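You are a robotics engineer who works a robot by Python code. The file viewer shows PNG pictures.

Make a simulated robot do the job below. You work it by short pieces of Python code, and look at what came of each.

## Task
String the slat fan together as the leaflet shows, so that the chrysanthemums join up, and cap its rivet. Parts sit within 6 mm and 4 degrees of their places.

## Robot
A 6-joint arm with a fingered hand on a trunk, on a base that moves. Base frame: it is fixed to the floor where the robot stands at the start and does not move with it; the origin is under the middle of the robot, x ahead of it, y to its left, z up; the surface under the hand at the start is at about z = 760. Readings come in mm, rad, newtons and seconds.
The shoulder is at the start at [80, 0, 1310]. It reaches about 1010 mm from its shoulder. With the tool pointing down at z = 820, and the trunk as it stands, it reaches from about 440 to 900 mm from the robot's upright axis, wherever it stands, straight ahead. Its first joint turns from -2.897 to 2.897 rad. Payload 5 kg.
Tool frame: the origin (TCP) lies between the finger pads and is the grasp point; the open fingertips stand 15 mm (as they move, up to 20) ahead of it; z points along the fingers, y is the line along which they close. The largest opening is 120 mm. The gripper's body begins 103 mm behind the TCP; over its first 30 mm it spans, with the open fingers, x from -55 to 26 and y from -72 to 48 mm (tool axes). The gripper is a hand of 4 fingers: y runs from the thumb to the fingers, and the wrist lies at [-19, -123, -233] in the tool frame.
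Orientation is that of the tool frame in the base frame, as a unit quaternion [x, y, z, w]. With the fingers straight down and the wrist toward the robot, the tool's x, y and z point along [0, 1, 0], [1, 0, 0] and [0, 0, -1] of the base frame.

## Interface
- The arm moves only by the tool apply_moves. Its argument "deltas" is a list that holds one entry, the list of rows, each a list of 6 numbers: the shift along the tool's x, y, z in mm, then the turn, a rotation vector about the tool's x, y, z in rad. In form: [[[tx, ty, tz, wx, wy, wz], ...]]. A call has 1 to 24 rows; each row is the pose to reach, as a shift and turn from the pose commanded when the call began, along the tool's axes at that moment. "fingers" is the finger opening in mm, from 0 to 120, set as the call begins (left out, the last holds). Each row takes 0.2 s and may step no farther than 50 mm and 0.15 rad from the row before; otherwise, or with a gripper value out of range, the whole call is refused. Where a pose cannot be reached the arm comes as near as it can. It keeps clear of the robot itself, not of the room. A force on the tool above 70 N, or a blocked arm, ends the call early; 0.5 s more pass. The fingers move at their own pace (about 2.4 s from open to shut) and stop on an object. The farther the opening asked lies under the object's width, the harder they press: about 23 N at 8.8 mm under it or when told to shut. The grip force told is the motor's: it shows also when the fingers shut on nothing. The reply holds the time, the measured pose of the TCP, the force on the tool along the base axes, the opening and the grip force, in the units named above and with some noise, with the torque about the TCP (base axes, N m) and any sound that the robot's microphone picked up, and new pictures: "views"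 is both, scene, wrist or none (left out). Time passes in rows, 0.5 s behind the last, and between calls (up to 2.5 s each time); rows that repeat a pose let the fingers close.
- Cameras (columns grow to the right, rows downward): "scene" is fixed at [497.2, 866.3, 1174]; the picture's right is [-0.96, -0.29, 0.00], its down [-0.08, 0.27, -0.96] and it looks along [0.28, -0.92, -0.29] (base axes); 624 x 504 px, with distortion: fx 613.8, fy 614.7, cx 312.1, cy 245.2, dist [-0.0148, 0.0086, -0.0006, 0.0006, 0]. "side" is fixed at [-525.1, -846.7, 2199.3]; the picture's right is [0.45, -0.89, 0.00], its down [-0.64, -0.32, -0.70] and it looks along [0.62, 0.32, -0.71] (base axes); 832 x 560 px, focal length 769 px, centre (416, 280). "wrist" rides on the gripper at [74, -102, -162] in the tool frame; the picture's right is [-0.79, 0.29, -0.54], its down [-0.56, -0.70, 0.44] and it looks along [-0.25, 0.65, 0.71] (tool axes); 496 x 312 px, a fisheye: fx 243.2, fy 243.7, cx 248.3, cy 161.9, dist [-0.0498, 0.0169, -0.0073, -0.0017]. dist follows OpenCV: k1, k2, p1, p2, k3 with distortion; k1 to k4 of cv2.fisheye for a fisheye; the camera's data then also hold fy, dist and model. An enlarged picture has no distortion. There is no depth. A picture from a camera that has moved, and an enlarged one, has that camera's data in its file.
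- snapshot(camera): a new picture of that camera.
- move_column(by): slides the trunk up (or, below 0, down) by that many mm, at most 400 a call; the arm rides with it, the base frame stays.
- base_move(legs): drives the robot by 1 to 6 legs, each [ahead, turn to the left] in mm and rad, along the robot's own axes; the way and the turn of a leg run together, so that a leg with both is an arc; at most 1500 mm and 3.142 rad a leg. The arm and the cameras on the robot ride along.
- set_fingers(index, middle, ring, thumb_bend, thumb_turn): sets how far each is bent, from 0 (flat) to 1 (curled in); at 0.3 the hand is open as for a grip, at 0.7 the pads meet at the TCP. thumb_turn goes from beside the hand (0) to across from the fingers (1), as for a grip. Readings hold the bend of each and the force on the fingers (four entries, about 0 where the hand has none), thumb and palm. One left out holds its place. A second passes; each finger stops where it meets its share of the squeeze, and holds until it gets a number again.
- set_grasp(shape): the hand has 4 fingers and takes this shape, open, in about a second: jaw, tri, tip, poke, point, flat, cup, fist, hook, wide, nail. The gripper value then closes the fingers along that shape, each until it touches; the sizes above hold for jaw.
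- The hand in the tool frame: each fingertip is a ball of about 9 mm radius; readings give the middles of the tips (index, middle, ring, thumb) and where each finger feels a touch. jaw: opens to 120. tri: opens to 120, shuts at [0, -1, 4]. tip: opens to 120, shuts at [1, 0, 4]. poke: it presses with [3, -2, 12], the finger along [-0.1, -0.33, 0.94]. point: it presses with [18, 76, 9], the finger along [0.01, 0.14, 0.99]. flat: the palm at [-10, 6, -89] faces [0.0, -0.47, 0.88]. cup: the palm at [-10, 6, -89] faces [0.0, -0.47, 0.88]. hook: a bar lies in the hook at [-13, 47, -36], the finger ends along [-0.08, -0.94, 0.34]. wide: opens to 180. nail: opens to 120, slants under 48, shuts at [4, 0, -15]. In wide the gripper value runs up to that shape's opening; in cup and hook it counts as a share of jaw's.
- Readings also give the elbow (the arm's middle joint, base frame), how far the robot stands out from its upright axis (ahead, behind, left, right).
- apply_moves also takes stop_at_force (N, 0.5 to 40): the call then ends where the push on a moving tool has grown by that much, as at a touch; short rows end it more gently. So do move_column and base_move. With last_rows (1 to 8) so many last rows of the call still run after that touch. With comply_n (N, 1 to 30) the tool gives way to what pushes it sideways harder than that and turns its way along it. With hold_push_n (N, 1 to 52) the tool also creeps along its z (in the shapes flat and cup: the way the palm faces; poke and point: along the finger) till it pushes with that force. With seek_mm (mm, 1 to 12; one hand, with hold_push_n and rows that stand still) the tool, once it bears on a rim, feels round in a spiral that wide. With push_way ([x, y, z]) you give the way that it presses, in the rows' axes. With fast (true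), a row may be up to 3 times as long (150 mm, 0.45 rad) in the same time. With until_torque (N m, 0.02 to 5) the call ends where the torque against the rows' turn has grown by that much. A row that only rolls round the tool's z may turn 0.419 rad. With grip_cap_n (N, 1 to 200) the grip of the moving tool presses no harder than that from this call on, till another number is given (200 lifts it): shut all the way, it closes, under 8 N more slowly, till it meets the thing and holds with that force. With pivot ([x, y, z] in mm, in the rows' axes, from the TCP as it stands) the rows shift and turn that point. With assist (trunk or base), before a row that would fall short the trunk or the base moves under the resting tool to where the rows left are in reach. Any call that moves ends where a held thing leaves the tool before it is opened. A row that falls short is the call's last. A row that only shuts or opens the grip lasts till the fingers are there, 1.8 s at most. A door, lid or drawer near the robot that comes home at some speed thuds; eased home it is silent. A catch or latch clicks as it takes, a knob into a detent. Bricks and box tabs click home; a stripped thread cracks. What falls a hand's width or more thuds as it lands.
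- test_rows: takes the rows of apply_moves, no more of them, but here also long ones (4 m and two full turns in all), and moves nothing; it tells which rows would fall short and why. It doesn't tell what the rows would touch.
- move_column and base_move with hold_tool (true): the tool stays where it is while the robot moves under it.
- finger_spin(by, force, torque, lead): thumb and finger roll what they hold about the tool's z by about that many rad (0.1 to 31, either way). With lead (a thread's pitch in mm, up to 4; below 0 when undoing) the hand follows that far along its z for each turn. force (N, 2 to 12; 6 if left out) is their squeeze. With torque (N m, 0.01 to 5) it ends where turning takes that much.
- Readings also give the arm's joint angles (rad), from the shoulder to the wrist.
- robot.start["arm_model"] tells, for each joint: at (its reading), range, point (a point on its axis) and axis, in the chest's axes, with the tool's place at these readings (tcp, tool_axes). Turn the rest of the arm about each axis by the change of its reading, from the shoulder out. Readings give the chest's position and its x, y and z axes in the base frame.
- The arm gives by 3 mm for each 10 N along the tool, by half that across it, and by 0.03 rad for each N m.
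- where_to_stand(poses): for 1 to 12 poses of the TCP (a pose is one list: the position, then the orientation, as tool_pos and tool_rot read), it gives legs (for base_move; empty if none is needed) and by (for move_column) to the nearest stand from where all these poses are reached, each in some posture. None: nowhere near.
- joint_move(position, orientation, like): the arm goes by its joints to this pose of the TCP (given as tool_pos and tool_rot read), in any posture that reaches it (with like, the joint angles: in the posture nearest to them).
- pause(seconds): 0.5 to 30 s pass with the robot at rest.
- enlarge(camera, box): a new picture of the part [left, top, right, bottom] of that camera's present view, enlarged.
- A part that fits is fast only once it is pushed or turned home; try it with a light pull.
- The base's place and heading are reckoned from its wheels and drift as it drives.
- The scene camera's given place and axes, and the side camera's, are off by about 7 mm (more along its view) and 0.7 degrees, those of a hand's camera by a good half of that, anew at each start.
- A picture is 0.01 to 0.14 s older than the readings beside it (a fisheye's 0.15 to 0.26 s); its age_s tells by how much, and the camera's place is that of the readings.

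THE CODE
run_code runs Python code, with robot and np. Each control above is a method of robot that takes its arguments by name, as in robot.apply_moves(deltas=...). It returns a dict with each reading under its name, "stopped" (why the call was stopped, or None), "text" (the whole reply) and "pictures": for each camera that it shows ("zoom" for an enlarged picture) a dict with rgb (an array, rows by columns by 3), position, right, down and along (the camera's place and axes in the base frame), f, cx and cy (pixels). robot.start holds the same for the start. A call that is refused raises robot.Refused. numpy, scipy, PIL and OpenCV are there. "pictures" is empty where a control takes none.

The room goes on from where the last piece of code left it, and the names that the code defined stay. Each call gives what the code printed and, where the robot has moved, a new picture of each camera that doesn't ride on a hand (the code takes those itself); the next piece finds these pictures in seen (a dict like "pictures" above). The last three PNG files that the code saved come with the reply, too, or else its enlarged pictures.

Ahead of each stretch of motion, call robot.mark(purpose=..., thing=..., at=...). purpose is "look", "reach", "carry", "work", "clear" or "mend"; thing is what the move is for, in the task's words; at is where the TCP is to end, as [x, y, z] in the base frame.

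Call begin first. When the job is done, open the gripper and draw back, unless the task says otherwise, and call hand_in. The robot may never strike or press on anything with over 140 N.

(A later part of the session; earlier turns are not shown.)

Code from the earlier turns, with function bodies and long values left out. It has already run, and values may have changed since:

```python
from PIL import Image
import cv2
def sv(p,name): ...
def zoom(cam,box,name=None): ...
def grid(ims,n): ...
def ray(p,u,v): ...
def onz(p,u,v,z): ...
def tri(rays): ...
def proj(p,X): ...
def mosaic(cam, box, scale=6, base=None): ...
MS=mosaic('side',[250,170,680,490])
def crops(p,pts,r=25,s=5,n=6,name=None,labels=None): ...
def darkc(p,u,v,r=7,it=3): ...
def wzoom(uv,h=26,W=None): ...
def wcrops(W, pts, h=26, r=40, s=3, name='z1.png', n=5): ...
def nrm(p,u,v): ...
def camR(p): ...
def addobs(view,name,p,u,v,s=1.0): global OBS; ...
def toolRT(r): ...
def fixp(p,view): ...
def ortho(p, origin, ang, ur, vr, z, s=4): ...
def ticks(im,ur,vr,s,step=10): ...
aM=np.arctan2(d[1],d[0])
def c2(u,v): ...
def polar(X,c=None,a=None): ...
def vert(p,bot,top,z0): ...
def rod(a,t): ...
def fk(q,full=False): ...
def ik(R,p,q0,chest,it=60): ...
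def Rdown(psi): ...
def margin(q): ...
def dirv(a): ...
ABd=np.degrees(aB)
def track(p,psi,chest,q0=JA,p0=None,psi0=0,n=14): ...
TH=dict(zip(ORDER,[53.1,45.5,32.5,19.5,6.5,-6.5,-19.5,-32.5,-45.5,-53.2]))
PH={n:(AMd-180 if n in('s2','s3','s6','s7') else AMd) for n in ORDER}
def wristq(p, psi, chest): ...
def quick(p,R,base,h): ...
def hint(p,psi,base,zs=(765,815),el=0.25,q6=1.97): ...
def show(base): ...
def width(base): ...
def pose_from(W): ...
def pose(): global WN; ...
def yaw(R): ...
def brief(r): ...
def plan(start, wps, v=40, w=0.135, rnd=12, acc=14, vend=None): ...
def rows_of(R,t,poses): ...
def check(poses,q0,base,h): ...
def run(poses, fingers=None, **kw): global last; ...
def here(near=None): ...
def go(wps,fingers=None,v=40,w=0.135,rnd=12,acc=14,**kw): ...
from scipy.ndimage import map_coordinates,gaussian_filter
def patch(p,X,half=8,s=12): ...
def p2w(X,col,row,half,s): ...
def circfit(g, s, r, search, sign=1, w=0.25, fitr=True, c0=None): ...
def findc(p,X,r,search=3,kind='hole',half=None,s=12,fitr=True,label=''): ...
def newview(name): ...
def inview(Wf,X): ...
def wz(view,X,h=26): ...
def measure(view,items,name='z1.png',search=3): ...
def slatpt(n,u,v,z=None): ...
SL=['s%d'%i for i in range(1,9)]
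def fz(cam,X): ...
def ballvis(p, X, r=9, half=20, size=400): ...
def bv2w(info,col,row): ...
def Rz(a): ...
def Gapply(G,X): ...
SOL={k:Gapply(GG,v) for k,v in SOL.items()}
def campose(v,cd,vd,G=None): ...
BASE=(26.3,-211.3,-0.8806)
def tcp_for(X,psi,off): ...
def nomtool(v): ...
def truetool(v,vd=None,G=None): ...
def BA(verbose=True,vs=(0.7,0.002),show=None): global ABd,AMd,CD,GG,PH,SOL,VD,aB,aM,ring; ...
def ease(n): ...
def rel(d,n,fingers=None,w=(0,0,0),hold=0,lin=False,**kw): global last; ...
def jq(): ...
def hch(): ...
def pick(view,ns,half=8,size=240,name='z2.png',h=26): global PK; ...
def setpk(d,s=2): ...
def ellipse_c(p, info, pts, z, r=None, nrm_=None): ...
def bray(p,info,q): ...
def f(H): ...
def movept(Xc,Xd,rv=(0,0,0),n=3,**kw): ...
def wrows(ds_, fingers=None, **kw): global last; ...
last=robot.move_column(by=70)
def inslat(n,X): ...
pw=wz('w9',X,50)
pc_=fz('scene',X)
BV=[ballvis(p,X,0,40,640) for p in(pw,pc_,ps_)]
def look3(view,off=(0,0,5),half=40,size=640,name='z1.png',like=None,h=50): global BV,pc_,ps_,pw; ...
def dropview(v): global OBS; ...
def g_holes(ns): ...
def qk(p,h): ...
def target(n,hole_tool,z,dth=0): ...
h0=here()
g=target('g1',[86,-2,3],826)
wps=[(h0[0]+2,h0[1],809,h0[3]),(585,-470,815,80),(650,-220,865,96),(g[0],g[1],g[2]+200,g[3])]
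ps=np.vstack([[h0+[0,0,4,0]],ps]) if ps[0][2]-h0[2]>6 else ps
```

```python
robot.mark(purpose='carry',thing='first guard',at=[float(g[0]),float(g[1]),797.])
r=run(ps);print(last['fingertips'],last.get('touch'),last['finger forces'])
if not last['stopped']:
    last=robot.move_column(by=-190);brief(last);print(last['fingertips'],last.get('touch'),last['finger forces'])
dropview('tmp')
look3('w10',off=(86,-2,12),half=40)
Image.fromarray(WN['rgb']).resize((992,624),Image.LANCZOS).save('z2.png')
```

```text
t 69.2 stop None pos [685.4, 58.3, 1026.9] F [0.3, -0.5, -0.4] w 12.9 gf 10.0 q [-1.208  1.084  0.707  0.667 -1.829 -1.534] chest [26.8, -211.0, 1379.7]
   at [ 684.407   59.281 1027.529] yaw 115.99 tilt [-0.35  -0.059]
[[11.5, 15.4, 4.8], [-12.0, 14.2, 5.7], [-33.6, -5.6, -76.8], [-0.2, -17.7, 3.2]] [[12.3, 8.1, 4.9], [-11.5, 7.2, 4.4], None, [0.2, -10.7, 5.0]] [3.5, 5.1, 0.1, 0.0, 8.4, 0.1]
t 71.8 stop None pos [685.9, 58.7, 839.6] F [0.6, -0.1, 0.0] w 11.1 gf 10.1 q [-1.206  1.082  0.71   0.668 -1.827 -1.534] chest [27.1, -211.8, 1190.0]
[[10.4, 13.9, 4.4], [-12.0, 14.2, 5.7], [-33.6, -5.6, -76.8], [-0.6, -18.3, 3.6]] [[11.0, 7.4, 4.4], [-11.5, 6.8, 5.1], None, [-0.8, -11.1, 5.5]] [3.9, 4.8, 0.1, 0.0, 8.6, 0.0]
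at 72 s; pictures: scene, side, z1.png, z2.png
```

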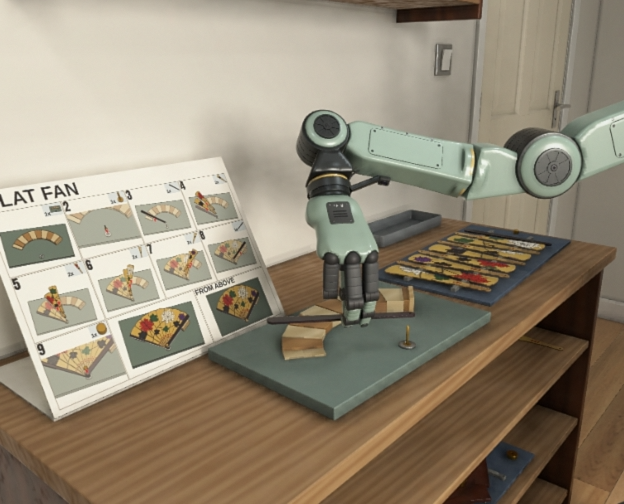

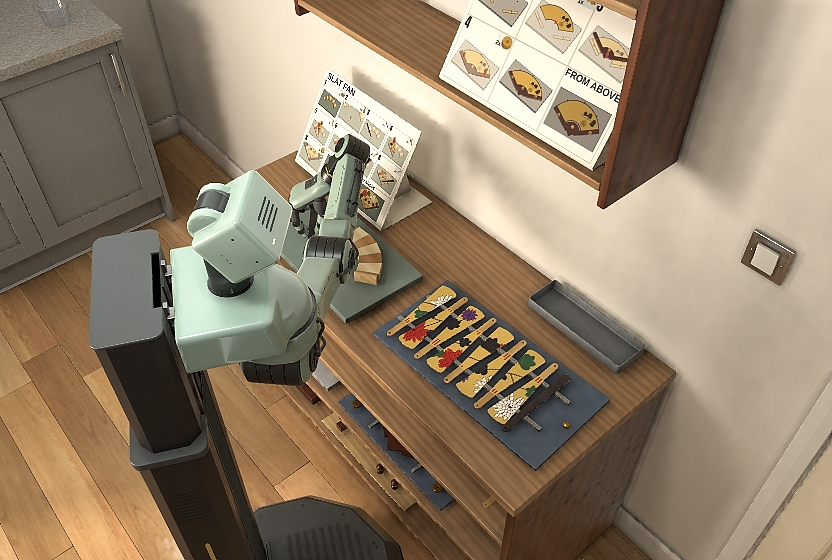

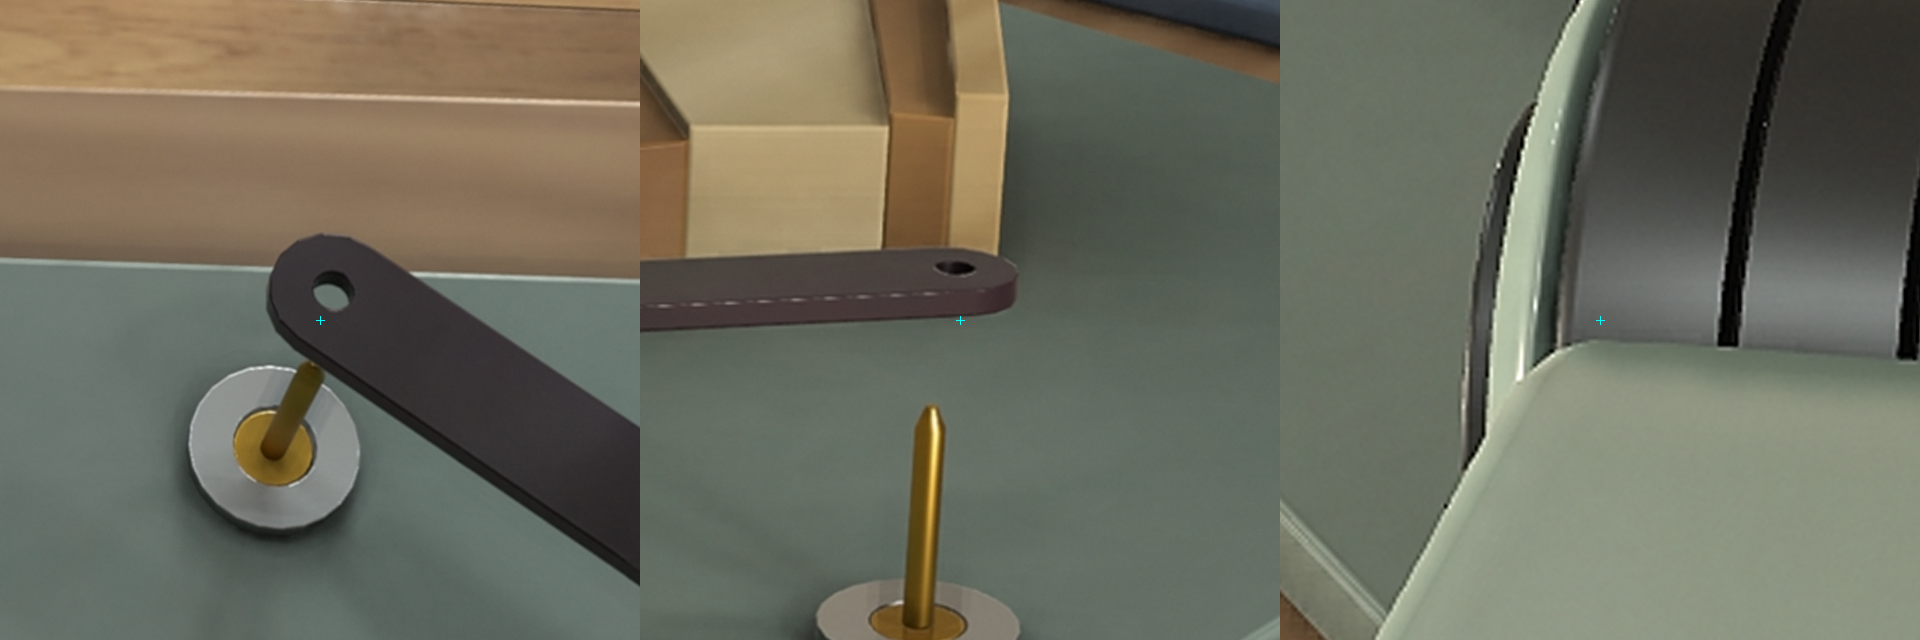

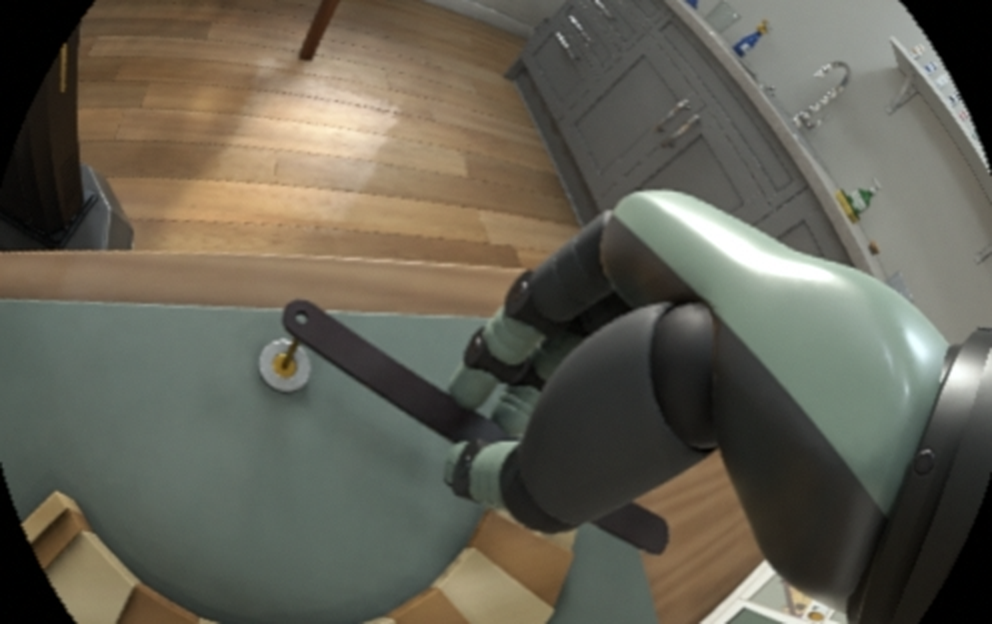

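```python
measure('w10',{'ring':(SOL['ring'],12.9,'disc')},'z2.png',search=5)
addobs('w10','pin',pw,*proj(pw,bv2w(BV[0][1],316,364))[0],s=2.5)
addobs('scene','pin',pc_,*proj(pc_,bv2w(BV[1][1],292,405))[0],s=1)
SOL['pin']=SOL['ring']+[0.2,0,30.4]
pick('w10',['st9i','st8i','wallI','st3i','st4i','st2i','st1i','pin'],name='z1.png')
```

```text
ring [-1.42  2.07  0.  ] 10.6
at 72 s; pictures: z2.png, z1.png
```

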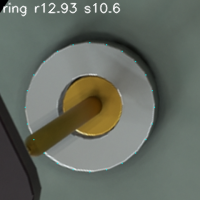

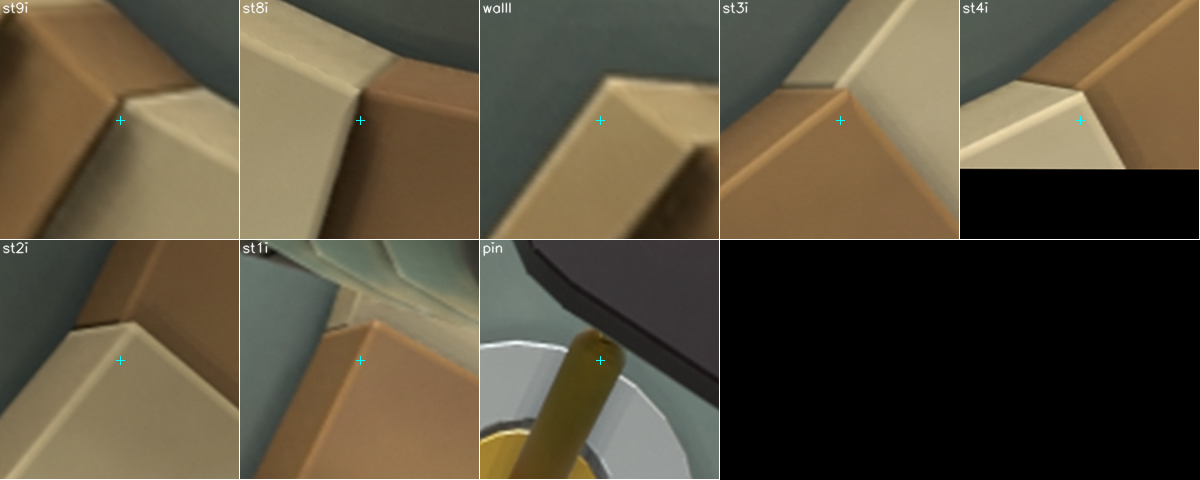

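```python
setpk({'st9i':(116,101),'st8i':(361,90),'wallI':(607,79),'st3i':(848,90),'st4i':(1082,91),'st2i':(134,323),'st1i':(377,322),'pin':(604,338)},s=1.5)
BA(show=['ring','pin','st1i','st9i'])
RG=SOL['ring'];PIN=SOL['pin'];print('pin',PIN-RG)
def holefit(view,H0,kind,search=3,name='z2.png'):
    pw=wz(view,H0,26);pc=fz('scene',H0)
    H=np.array(H0,float)
    for it in range(2):
        Y1,v1,s1=findc(pw,H,2.42,search if it==0 else .5,kind,fitr=False)
        Y2,v2,s2=findc(pc,H,2.42,(search*2 if it==0 else 1),kind,fitr=False)
        H,e=tri([ray(pw,*proj(pw,Y1)[0]),ray(pc,*proj(pc,Y2)[0])])
    v3=ballvis(pc,H,0,8,200)[0]
    return H,e,[v1,v2,v3]
pw=fixp(pw,'w10');pc_=fixp(pc_,'scene')
H0=tri([bray(pw,BV[0][1],(334,290)),bray(pc_,BV[1][1],(315,268))])[0]
H,e,vs=holefit('w10',H0,'dark',3);print(H0-PIN,H-PIN,e)
Rt,tt=truetool('w10');R,t=pose();print(tt-t,'hole in tool',Rt.T@(H-tt))
Image.fromarray(grid(vs,3)).save('z2.png')
F0=H+208*dirv(ABd+53.1)
pwf=wz('w10',F0,36);pcf=fz('scene',F0)
ims=[ticks(ortho(p,H,np.radians(ABd+53.1),(170,225),(-30,30),H[2],10),(170,225),(-30,30),10,5) for p in(pwf,pcf)]
Image.fromarray(grid(ims,2)).save('z1.png')
```

```text
cost 43.868646306527076 G [-6.601 -0.384 -0.039] aM,aB -21.869295494933162 -27.10597484624492
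scene [ -7.435  -2.309 -13.281] [ 0.202 -0.538 -0.179]
side [  2.432   0.141 -10.054] [-0.318 -0.255  0.182]
wrist [ 4.209 -2.078  4.44 ] [-0.155  0.208 -0.316]
w4 [ 0.159  0.441 -0.336] [-0.747  0.138  0.969]
w5 [-0.646  0.212  0.989] [-2.184 -1.18   1.423]
w9 [-0.285 -0.095  0.529] [ 1.877  0.7   -5.288]
w10 [ 0.497 -0.536 -0.294] [-1.526  0.02  -0.395]
ring [609.403  20.527 783.804] [0.614 0.596 0.62 ]
pin [609.687  19.732 813.846] [0.618 0.605 0.637]
st1i [726.32   66.048 787.528] [0.709 0.702 0.649]
st9i [ 630.108 -104.013  804.135] [0.589 0.664 0.687]
pin [ 0.284 -0.795 30.042]
[-1.757  0.405 19.369] [-2.017 -0.456 18.994] [np.float64(0.3246412881427245), np.float64(0.3246412881426201)]
[ 0.543 -0.79  -0.485] hole in tool [86.27  -1.512  4.649]
at 72 s; pictures: z2.png, z1.png
```

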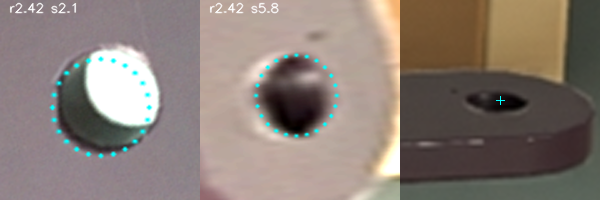

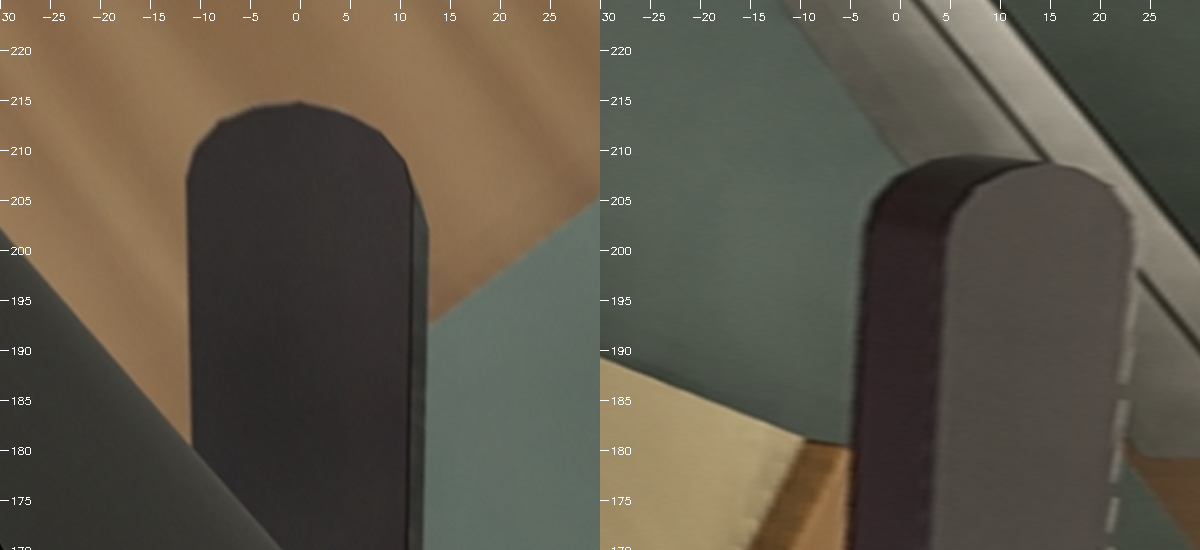

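```python
def findhole(p,X,search=2,s=14,half=7,label=''):
    im=patch(p,X,half,s);f=gaussian_filter(im.astype(float),(0.6,0.6,0))
    yy,xx=(np.mgrid[:im.shape[0],:im.shape[1]]-half*s)/s;rr=np.hypot(xx,yy)
    c=np.median(f[(rr>3.6)&(rr<5.5)],axis=0)
    g=-np.minimum(np.linalg.norm(f-c,axis=2)/np.linalg.norm(c),0.35)*400
    x,y,r_,scv=circfit(g,s,2.42,search,fitr=False)
    vis=np.ascontiguousarray(np.clip(im*(min(2.5,330/c.sum()) if c.sum()<300 else 1),0,255).astype(np.uint8))
    for a in np.linspace(0,2*np.pi,20,endpoint=False): cv2.circle(vis,(int((x+r_*np.cos(a))*16),int((y+r_*np.sin(a))*16)),12,(0,255,255),-1,cv2.LINE_AA,4)
    vis=cv2.resize(vis,(200,200));cv2.putText(vis,'%s s%.1f'%(label,scv),(2,12),0,0.42,(255,255,255),1,cv2.LINE_AA)
    return p2w(X,x,y,half,s),vis,scv
def holefit(view,H0,search=2):
    pw=wz(view,H0,26);pc=fz('scene',H0);H=np.array(H0,float)
    for it in range(2):
        Y1,v1,s1=findhole(pw,H,search if it==0 else .5)
        Y2,v2,s2=findhole(pc,H,(search*1.5 if it==0 else 1))
        H,e=tri([ray(pw,*proj(pw,Y1)[0]),ray(pc,*proj(pc,Y2)[0])])
    return H,e[0],[v1,v2,ballvis(pc,H,0,8,200)[0]]
H_=H.copy();ph=ABd+53.1
def opt(H,ph,u,v): return H+u*dirv(ph)+v*dirv(ph-90)
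F,e=tri([ray(pwf,*proj(pwf,opt(H_,ph,214.8,0))[0]),ray(pcf,*proj(pcf,opt(H_,ph,208.8,14))[0])])
H,e2,vs=holefit('w10',H0);print(H-PIN,e2);Image.fromarray(grid(vs,3)).save('z2.png')
d=F-H;print('len',np.linalg.norm(d),'theta',np.degrees(np.arctan2(d[1],d[0]))-ABd,'pitch',np.degrees(np.arcsin(d[2]/np.linalg.norm(d))),e)
HT=Rt.T@(H-tt);print(HT)
for n in ['st0i','st0o','st1i','st1o','st2i','st2o','st3i','st4i','st8i','st9i','wallI']: print(n,polar(SOL[n]))
```

```text
[-2.037 -0.721 18.935] 0.3085008767713206
len 209.97924887118162 theta 52.435997577396634 pitch 1.2763473721155836 [np.float64(0.3554688403735977), np.float64(0.3554688403737025)]
[86.403 -1.741  4.709]
st0i [125.348  57.471 783.948]
st0o [185.083  56.465 783.927]
st1i [125.466  48.379 787.528]
st1o [185.12   49.582 787.555]
st2i [126.219  37.596 789.736]
st2o [186.274  38.11  789.737]
st3i [126.227  24.59  792.08 ]
st4i [126.127  11.653 794.005]
st8i [126.084 -40.299 802.428]
st9i [126.249 -53.455 804.135]
wallI [126.485 -60.857 807.945]
at 72 s; pictures: z2.png
```

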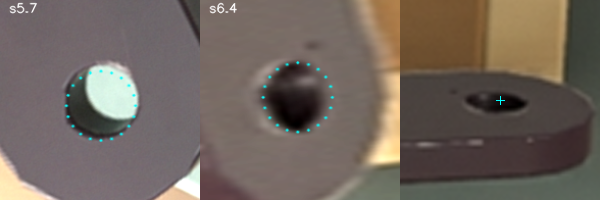

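```python
def findhole(p,X,search=2,s=14,half=7,label=''):
    im=patch(p,X,half,s);f=gaussian_filter(im.astype(float),(0.6,0.6,0))
    yy,xx=(np.mgrid[:im.shape[0],:im.shape[1]]-half*s)/s;rr=np.hypot(xx,yy)
    c=np.median(f[(rr>3.6)&(rr<5.5)],axis=0)
    g=-np.minimum(np.linalg.norm(f-c,axis=2)/np.linalg.norm(c),0.5)*400
    x,y,r_,scv=circfit(g,s,2.5,search,fitr=True)
    vis=np.ascontiguousarray(np.clip(im*(min(2.5,330/c.sum()) if c.sum()<300 else 1),0,255).astype(np.uint8))
    for a in np.linspace(0,2*np.pi,20,endpoint=False): cv2.circle(vis,(int((x+r_*np.cos(a))*16),int((y+r_*np.sin(a))*16)),12,(0,255,255),-1,cv2.LINE_AA,4)
    vis=cv2.resize(vis,(200,200));cv2.putText(vis,'%s r%.2f s%.1f'%(label,r_/s,scv),(2,12),0,0.42,(255,255,255),1,cv2.LINE_AA)
    return p2w(X,x,y,half,s),vis,scv
R,t=pose();Hn=t+R@HT
r=movept(Hn,Hn+[1.9,0.45,-13.4],(0,0,np.radians(0.7)),4)
def relook(HT,like,view='tmp',search=2):
    # registers the wrist view on the ring, then finds the held hole
    global pw,pc_,BV
    dropview(view);newview(view);VD[view]=VD[like].copy()
    p=wz(view,RG,30);Y,v0,s0=findc(p,RG,12.95,3,'disc',fitr=False,label='ring');VD[view][:3]+=RG-Y
    Rt,tt=truetool(view);H,e,vs=holefit(view,tt+Rt@HT,search)
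    print('ring shift',RG-Y,round(s0,1),'hole-pin',H-PIN,'miss %.2f'%e,'in tool',Rt.T@(H-tt))
    pw=wz(view,PIN,26);pc_=fz('scene',PIN);BV=[ballvis(p,PIN,0,15,500) for p in(pw,pc_)]
    top=grid([b[0] for b in BV],2);bot=grid([v0]+vs+[v0*0],5)
    Image.fromarray(np.vstack([top,bot])).save('z1.png');return H
H=relook(HT,'w10')
```

```text
t 73.0 stop None pos [687.1, 58.7, 824.5] F [-0.2, -0.3, -0.6] w 11.1 gf 10.3 q [-1.21   1.082  0.67   0.66  -1.794 -1.571] chest [27.4, -211.8, 1189.9]
   at [686.065  60.691 824.16 ] yaw 116.53 tilt [0.021 0.121]
ring shift [-0.87   0.418  0.   ] 8.5 hole-pin [-0.485  0.763  4.102] miss 0.22 in tool [86.268 -1.473  5.676]
at 73 s; pictures: scene, side, z1.png
```

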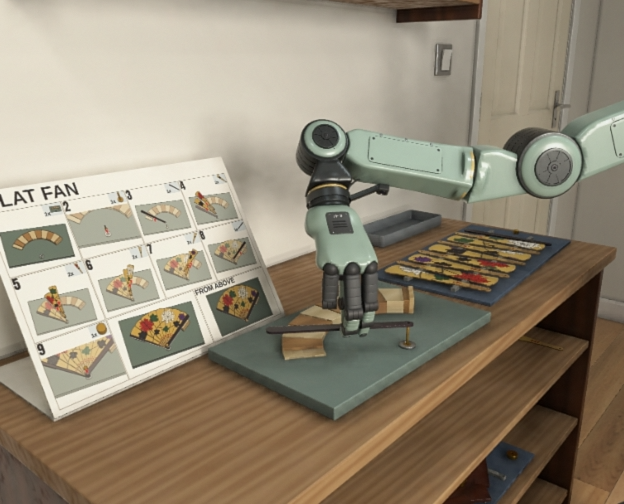

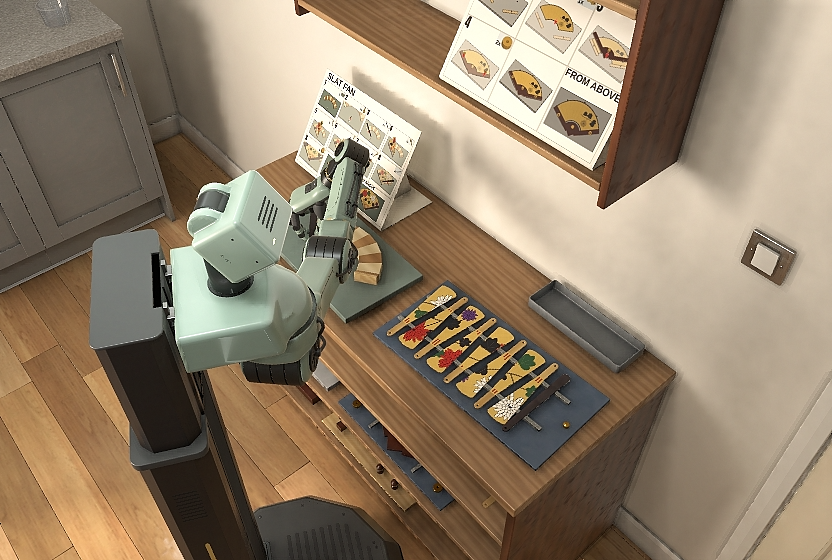

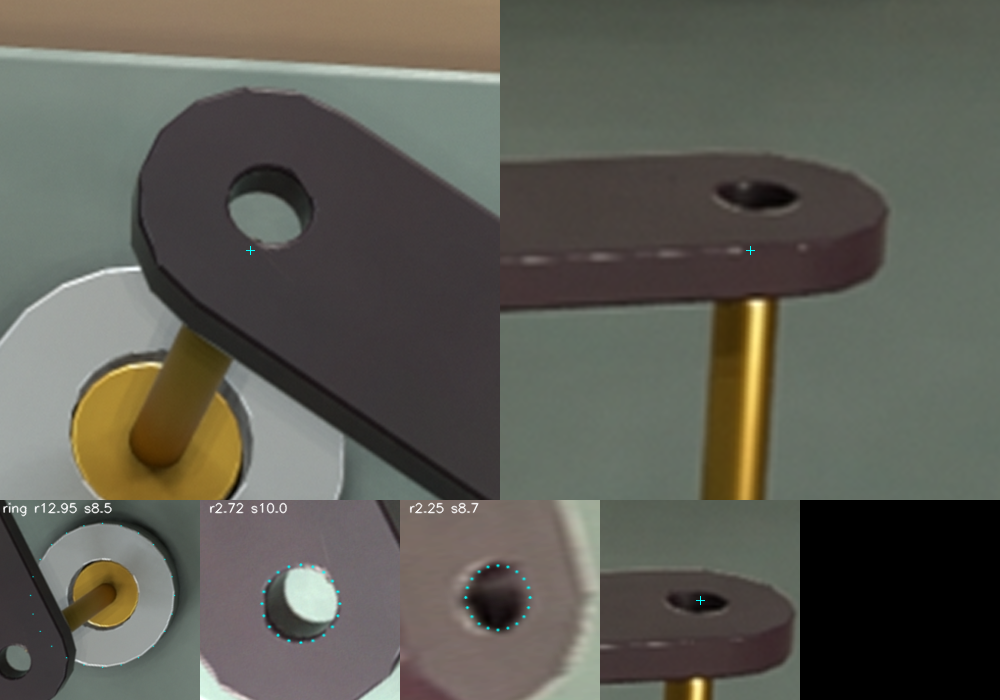

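```python
c=np.array([.45,-.6,0])
r=wrows([c,c+[0,0,-2],c+[0,0,-5],c+[0,0,-9],c+[0,0,-13]],stop_at_force=2.5)
H=relook(HT,'w10',search=1.5)
p=fz('scene',RG+[0,0,15]);Image.fromarray(ballvis(p,RG+[0,0,15],0,25,600)[0]).save('z2.png')
```

```text
t 74.5 stop None pos [688.5, 59.7, 812.8] F [-0.4, -0.5, -0.2] w 11.5 gf 9.7 q [-1.208  1.084  0.634  0.654 -1.768 -1.593] chest [27.3, -211.8, 1189.9]
   at [686.856  60.239 812.631] moved [  0.791  -0.452 -11.528] yaw 116.43 tilt [0.188 0.08 ] None [4.4, 4.8, 0.0, 0.1, 9.0, 0.0]
ring shift [-0.083 -0.166  0.   ] 7.2 hole-pin [ 1.057 -0.63  -6.491] miss 0.66 in tool [86.474 -1.918  4.446]
at 75 s; pictures: scene, side, z1.png, z2.png
```

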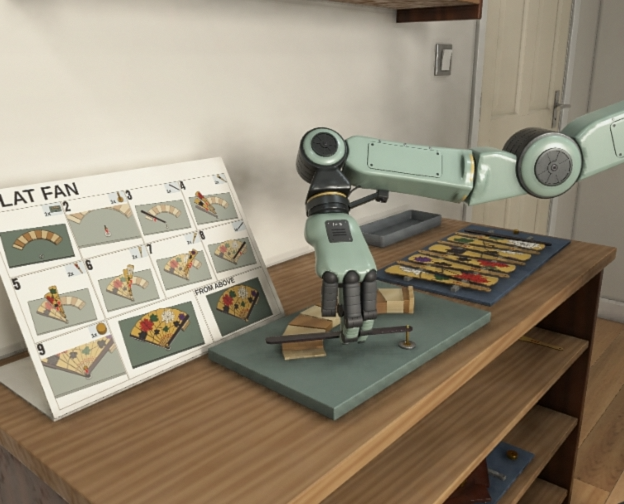

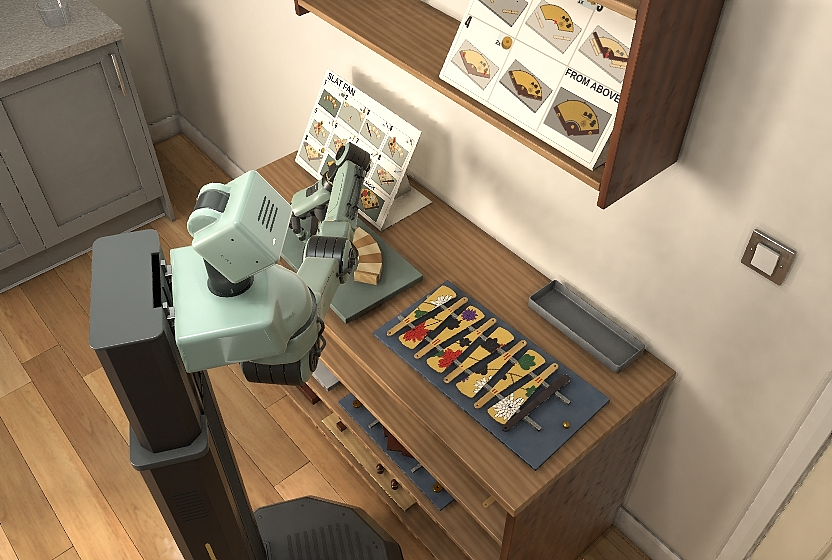

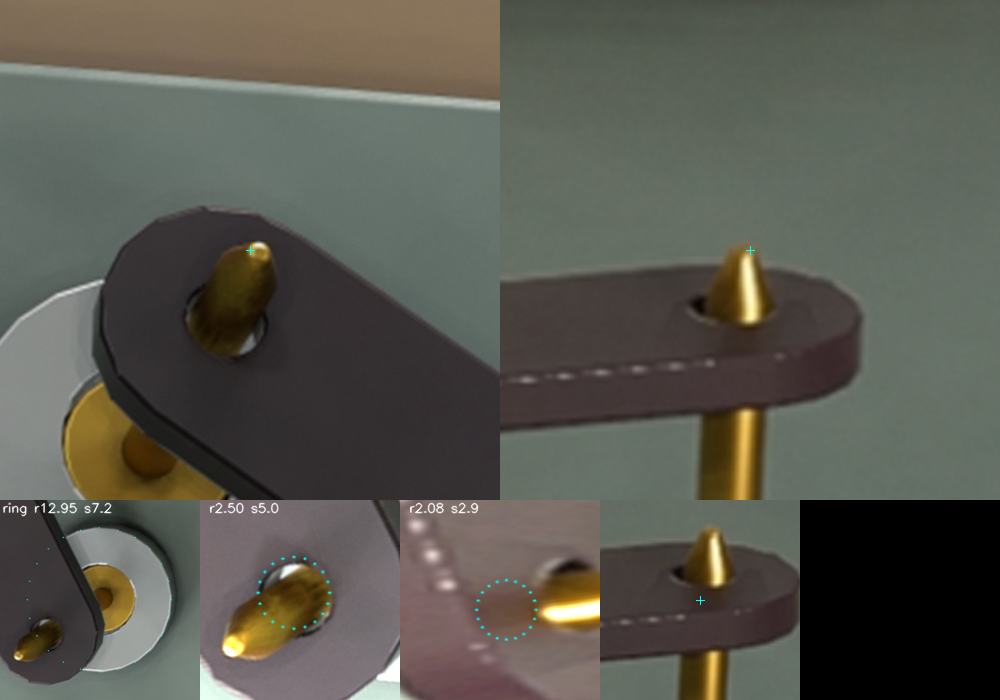

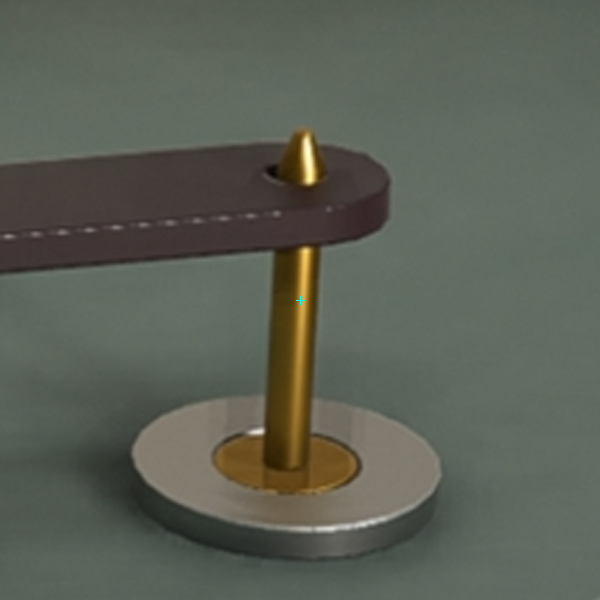

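```python
c=np.array([-.8,.3,0])
r=wrows([c+[0,0,-1],c+[0,0,-4],c+[0,0,-8],c+[0,0,-12],c+[0,0,-14.5]],stop_at_force=2.5)
print(last['fingertips'],last.get('touch'))
dropview('tmp');newview('tmp');VD['tmp']=VD['w10'].copy()
X=RG+[0,0,15];p=fz('scene',X);pw=wz('tmp',X,30)
Image.fromarray(grid([ballvis(q,X,0,25,600)[0] for q in(pw,p)],2)).save('z2.png')
p=zoom('scene',[255,285,435,385],'z1.png')
```

```text
t 76.1 stop None pos [687.4, 58.3, 797.3] F [0.3, -0.3, 0.0] w 12.6 gf 9.4 q [-1.208  1.072  0.613  0.651 -1.742 -1.613] chest [27.3, -211.8, 1189.9]
   at [685.061  60.677 797.085] moved [ -1.805   0.439 -15.447] yaw 116.50 tilt [0.278 0.227] None [4.0, 5.2, 0.0, 0.0, 8.9, 0.1]
[[10.4, 13.9, 4.4], [-10.7, 14.7, 4.5], [-33.6, -5.6, -76.8], [-0.5, -18.3, 2.7]] [[10.7, 6.6, 5.4], [-11.0, 6.5, 4.7], None, [-0.2, -11.3, 5.0]]
at 76 s; pictures: scene, side, z2.png, z1.png
```

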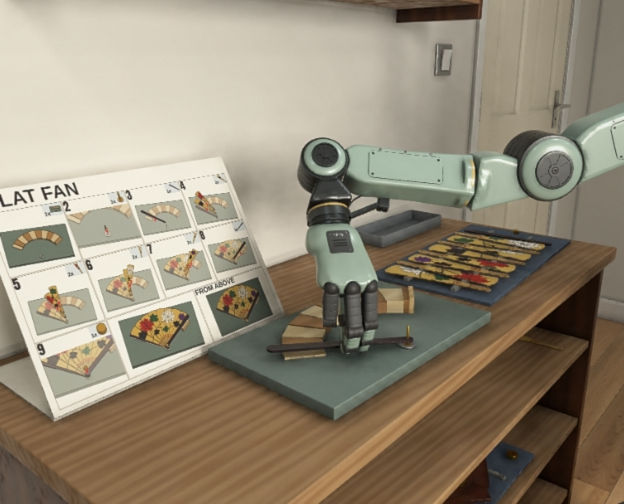

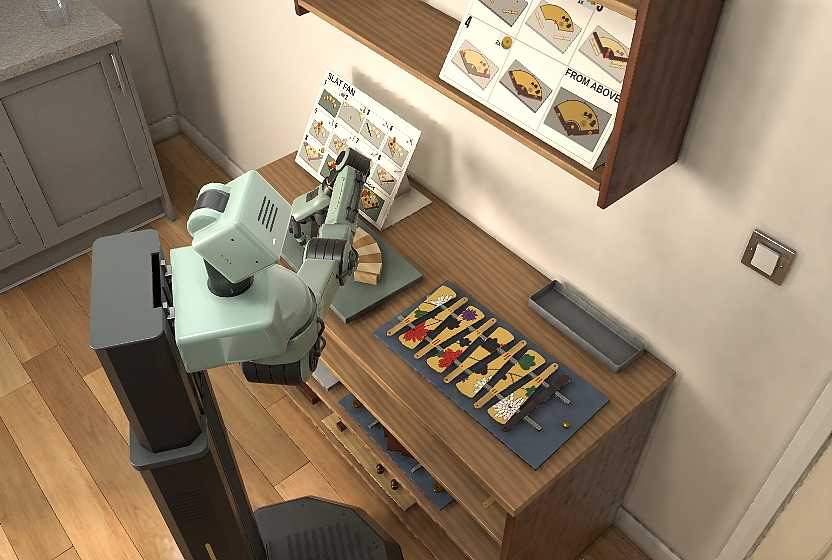

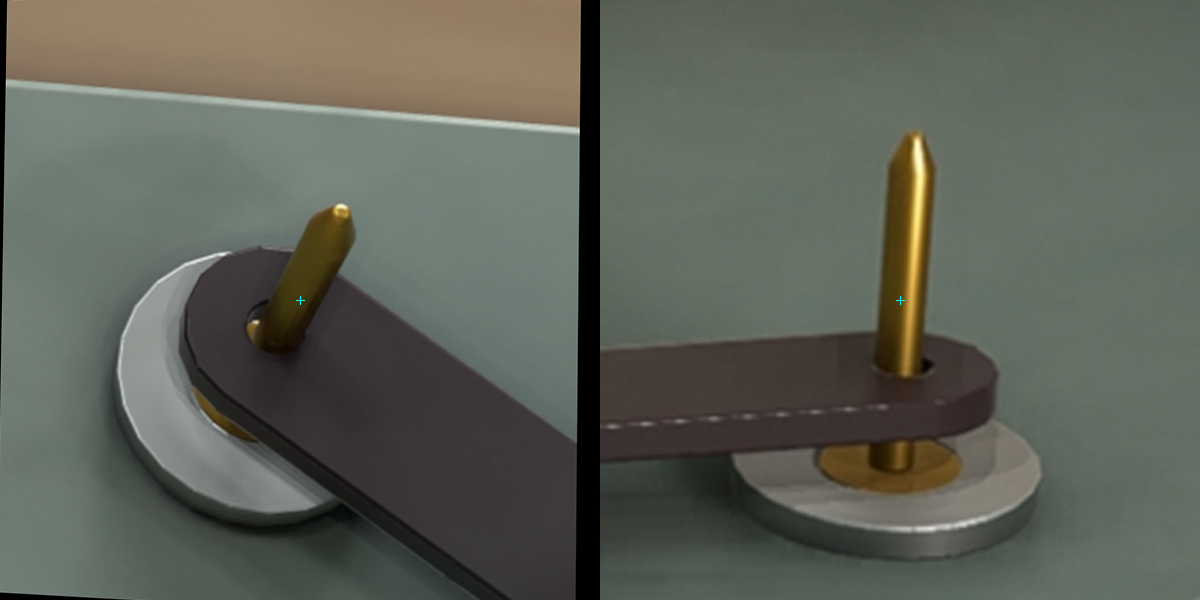

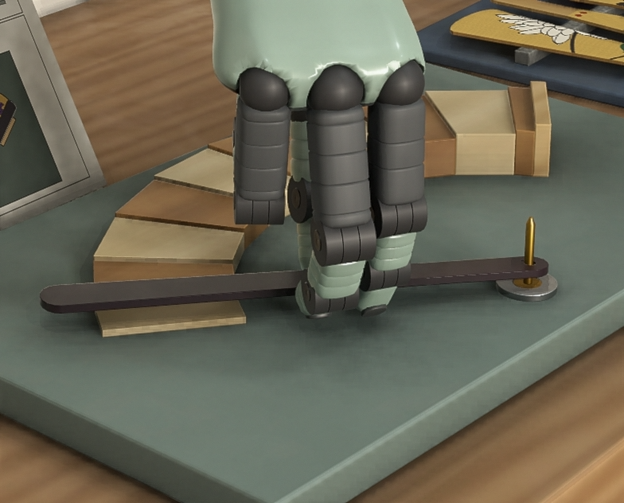

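```python
R,t=pose();Hn=t+R@HT
r=movept(Hn,Hn+[0.2,0,-0.3],(0,0,np.radians(0.7)),2)
robot.mark(purpose='clear',thing='first guard',at=[686.,61.,900.])
r=wrows([(0,0,0)]*5,fingers=32)
print(last['fingertips'],last.get('touch'))
p=zoom('scene',[255,285,435,385],'z1.png')
X=RG+[0,0,15];p=fz('scene',X);Image.fromarray(ballvis(p,X,0,25,600)[0]).save('z2.png')
```

```text
t 76.8 stop None pos [685.4, 59.4, 796.7] F [0.3, 0.9, -0.2] w 12.6 gf 9.7 q [-1.21   1.087  0.581  0.649 -1.737 -1.632] chest [27.4, -211.8, 1189.9]
   at [683.563  61.604 798.305] yaw 117.33 tilt [-0.11   0.207]
t 79.0 stop None pos [685.6, 59.4, 796.4] F [-0.2, -0.7, -0.8] w 31.6 gf 0.1 q [-1.21   1.087  0.578  0.649 -1.735 -1.634] chest [27.3, -211.8, 1189.9]
   at [683.722  61.607 798.013] moved [ 0.159  0.003 -0.291] yaw 117.32 tilt [-0.096  0.209] [0.03, 0.07, -0.3] [0.0, 0.0, 0.0, 0.0, 0.0, 0.1]
[[11.5, 25.1, 4.6], [-10.9, 24.6, 4.5], [-33.5, -8.5, -64.9], [0.0, -26.2, 2.5]] None
at 79 s; pictures: scene, side, z1.png, z2.png
```

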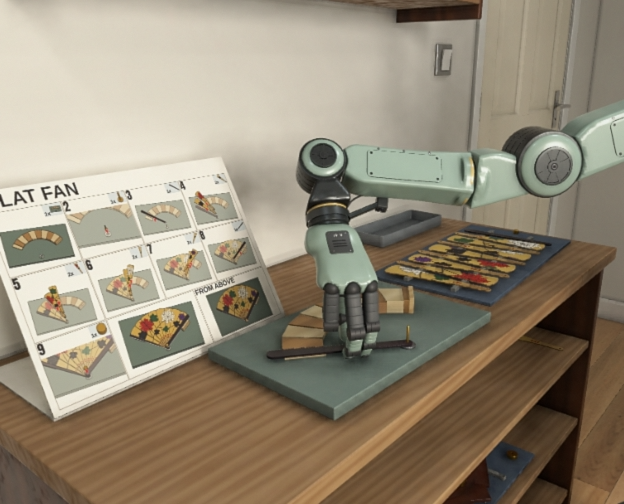

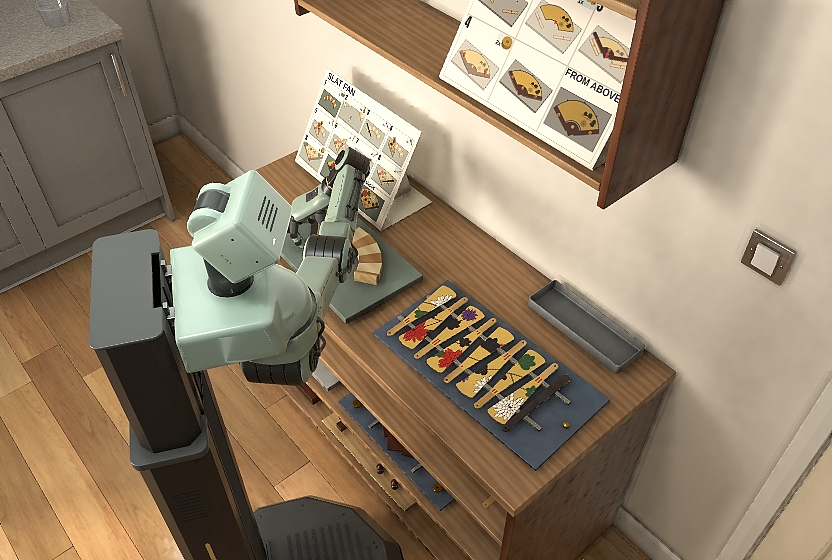

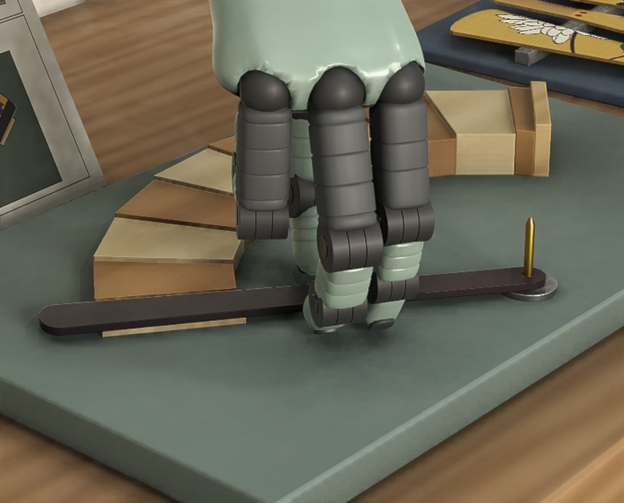

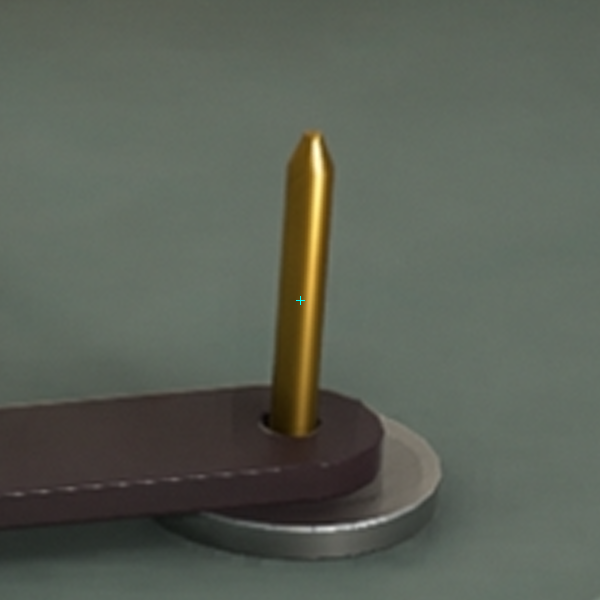

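```python
dropview('tmp')
for n in ['s1','s2','s3','s4']:
    for ug in (100,112,124):
        print(n,ug,hint(SOL[n]+ug*dirv(PH[n]),PH[n]+90,BASE,(780,812)),hint(RG+ug*dirv(ABd+TH[n]+.6),ABd+TH[n]+90.6,BASE,(800,835)))
MS2=mosaic('side',[370,270,620,470])
P2=fixp(MS2,'side')
im=ortho(P2,SOL['s5'],aM,(-20,230),(-40,440),SOL['s1'][2],3.5)
Image.fromarray(ticks(im,(-20,230),(-40,440),3.5,20)).save('z1.png')
for n in SL:
    Y,vis,s_=findc(P2,SOL[n],2.42,3,'hole');Y2,vis,s2=findc(P2,SOL['d'+n],2.1,2,'dot');print(n,inslat(n,Y),Y2-SOL['d'+n],inslat(n,Y2))
```

```text
s1 100 (1360, 1530) (1060, 1230)
s1 112 (1350, 1520) (1060, 1180)
s1 124 (1340, 1510) (1060, 1090)
s2 100 (1400, 1530) (1060, 1310)
s2 112 (1410, 1540) (1060, 1280)
s2 124 (1410, 1550) (1060, 1250)
s3 100 (1370, 1550) (1060, 1380)
s3 112 (1370, 1550) (1060, 1360)
s3 124 (1380, 1550) (1060, 1340)
s4 100 (1380, 1500) (1060, 1440)
s4 112 (1370, 1480) (1060, 1430)
s4 124 (1360, 1470) (1060, 1410)
s1 [ 0.109 -0.05   0.   ] [ 0.14  -0.026  0.   ] [53.1   -3.173  0.005]
s2 [-0.088  0.072  0.   ] [0.094 0.037 0.   ] [52.762 -3.15  -0.016]
s3 [-0.092  0.006  0.   ] [ 0.116 -0.055  0.   ] [52.712 -3.221 -0.01 ]
s4 [ 0.098 -0.169  0.   ] [ 0.117 -0.142  0.   ] [53.049 -3.277  0.022]
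s5 [0.076 0.043 0.   ] [ 0.046 -0.026  0.   ] [53.159 -3.163  0.012]
s6 [ 0.024 -0.028  0.   ] [ 0.134 -0.057  0.   ] [52.795 -3.197  0.001]
s7 [ 0.013 -0.031  0.   ] [0.131 0.015 0.   ] [52.781 -3.132  0.002]
s8 [ 0.093 -0.003  0.   ] [ 0.04  -0.033  0.   ] [53.132 -3.113  0.009]
at 79 s; pictures: z1.png
```

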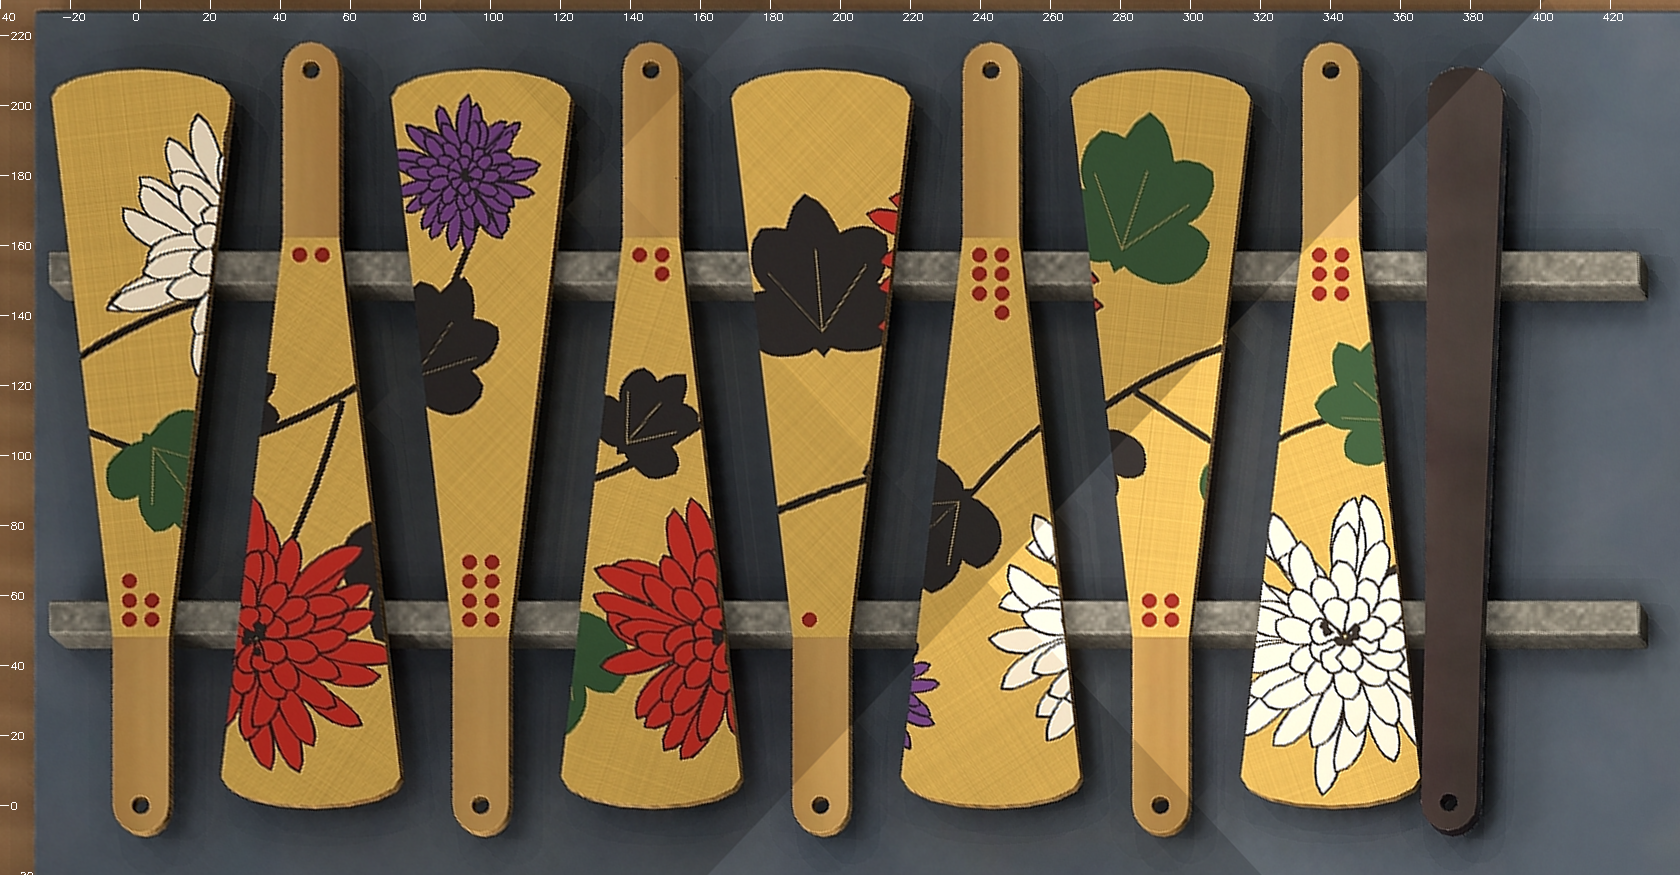

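```python
UGS={'s1':112}
def pickpose(n,u,z,off=(0.8,-0.6,0)):
    return tcp_for(np.r_[slatpt(n,u,0)[:2],z],PH[n]+90,off)
g=pickpose('s1',112,803)
last=robot.move_column(by=190);brief(last)
robot.mark(purpose='reach',thing='slat 1',at=[float(g[0]),float(g[1]),783.])
r=robot.set_grasp(shape='tip')
h0=here()
ps=plan(h0,[(660,-200,865,95),(g[0]+12,g[1]+30,822,g[3]+3),g],rnd=20,v=40)
print(len(ps),check(ps,jq(),BASE,hch()))
r=run(ps,fingers=31);print(last['fingertips'])
look3('w11',off=(0,0,8))
ft=np.array(last['fingertips'])
measure('w11',{**{n:(SOL[n],2.42,'hole') for n in ['s1','s8','s4','s5']}},'z2.png',search=6)
```

```text
t 81.8 stop None pos [686.8, 60.1, 986.6] F [0.0, 0.1, 0.2] w 31.6 gf 0.0 q [-1.21   1.087  0.574  0.649 -1.733 -1.635] chest [26.7, -211.8, 1381.1]
18 {'margin': np.float64(0.1), 'elbow': np.float64(0.63), 'err': np.float64(0.0001), 'q': array([-0.21 ,  0.41 ,  0.   ,  1.312,  0.647, -1.865, -1.712])}
t 87.3 stop None pos [528.7, -489.3, 803.4] F [0.3, 0.1, 0.2] w 32.6 gf 0.0 q [-0.211  0.412  1.312  0.642 -1.866 -1.716] chest [27.6, -212.7, 1381.2]
   at [ 528.778 -487.254  804.659] yaw 68.32 tilt [ 0.078 -0.233]
[[1.2, 24.0, 4.7], [-12.3, -5.2, -56.8], [-33.5, -8.5, -64.9], [0.4, -24.9, 2.8]]
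s1 [-0.648  0.512  0.   ] 11.9
s8 [-0.684  0.318  0.   ] 11.2
s4 [-0.676  0.778  0.   ] 10.8
s5 [-0.829  0.034  0.   ] 10.2
at 87 s; pictures: scene, side, z1.png, z2.png
```

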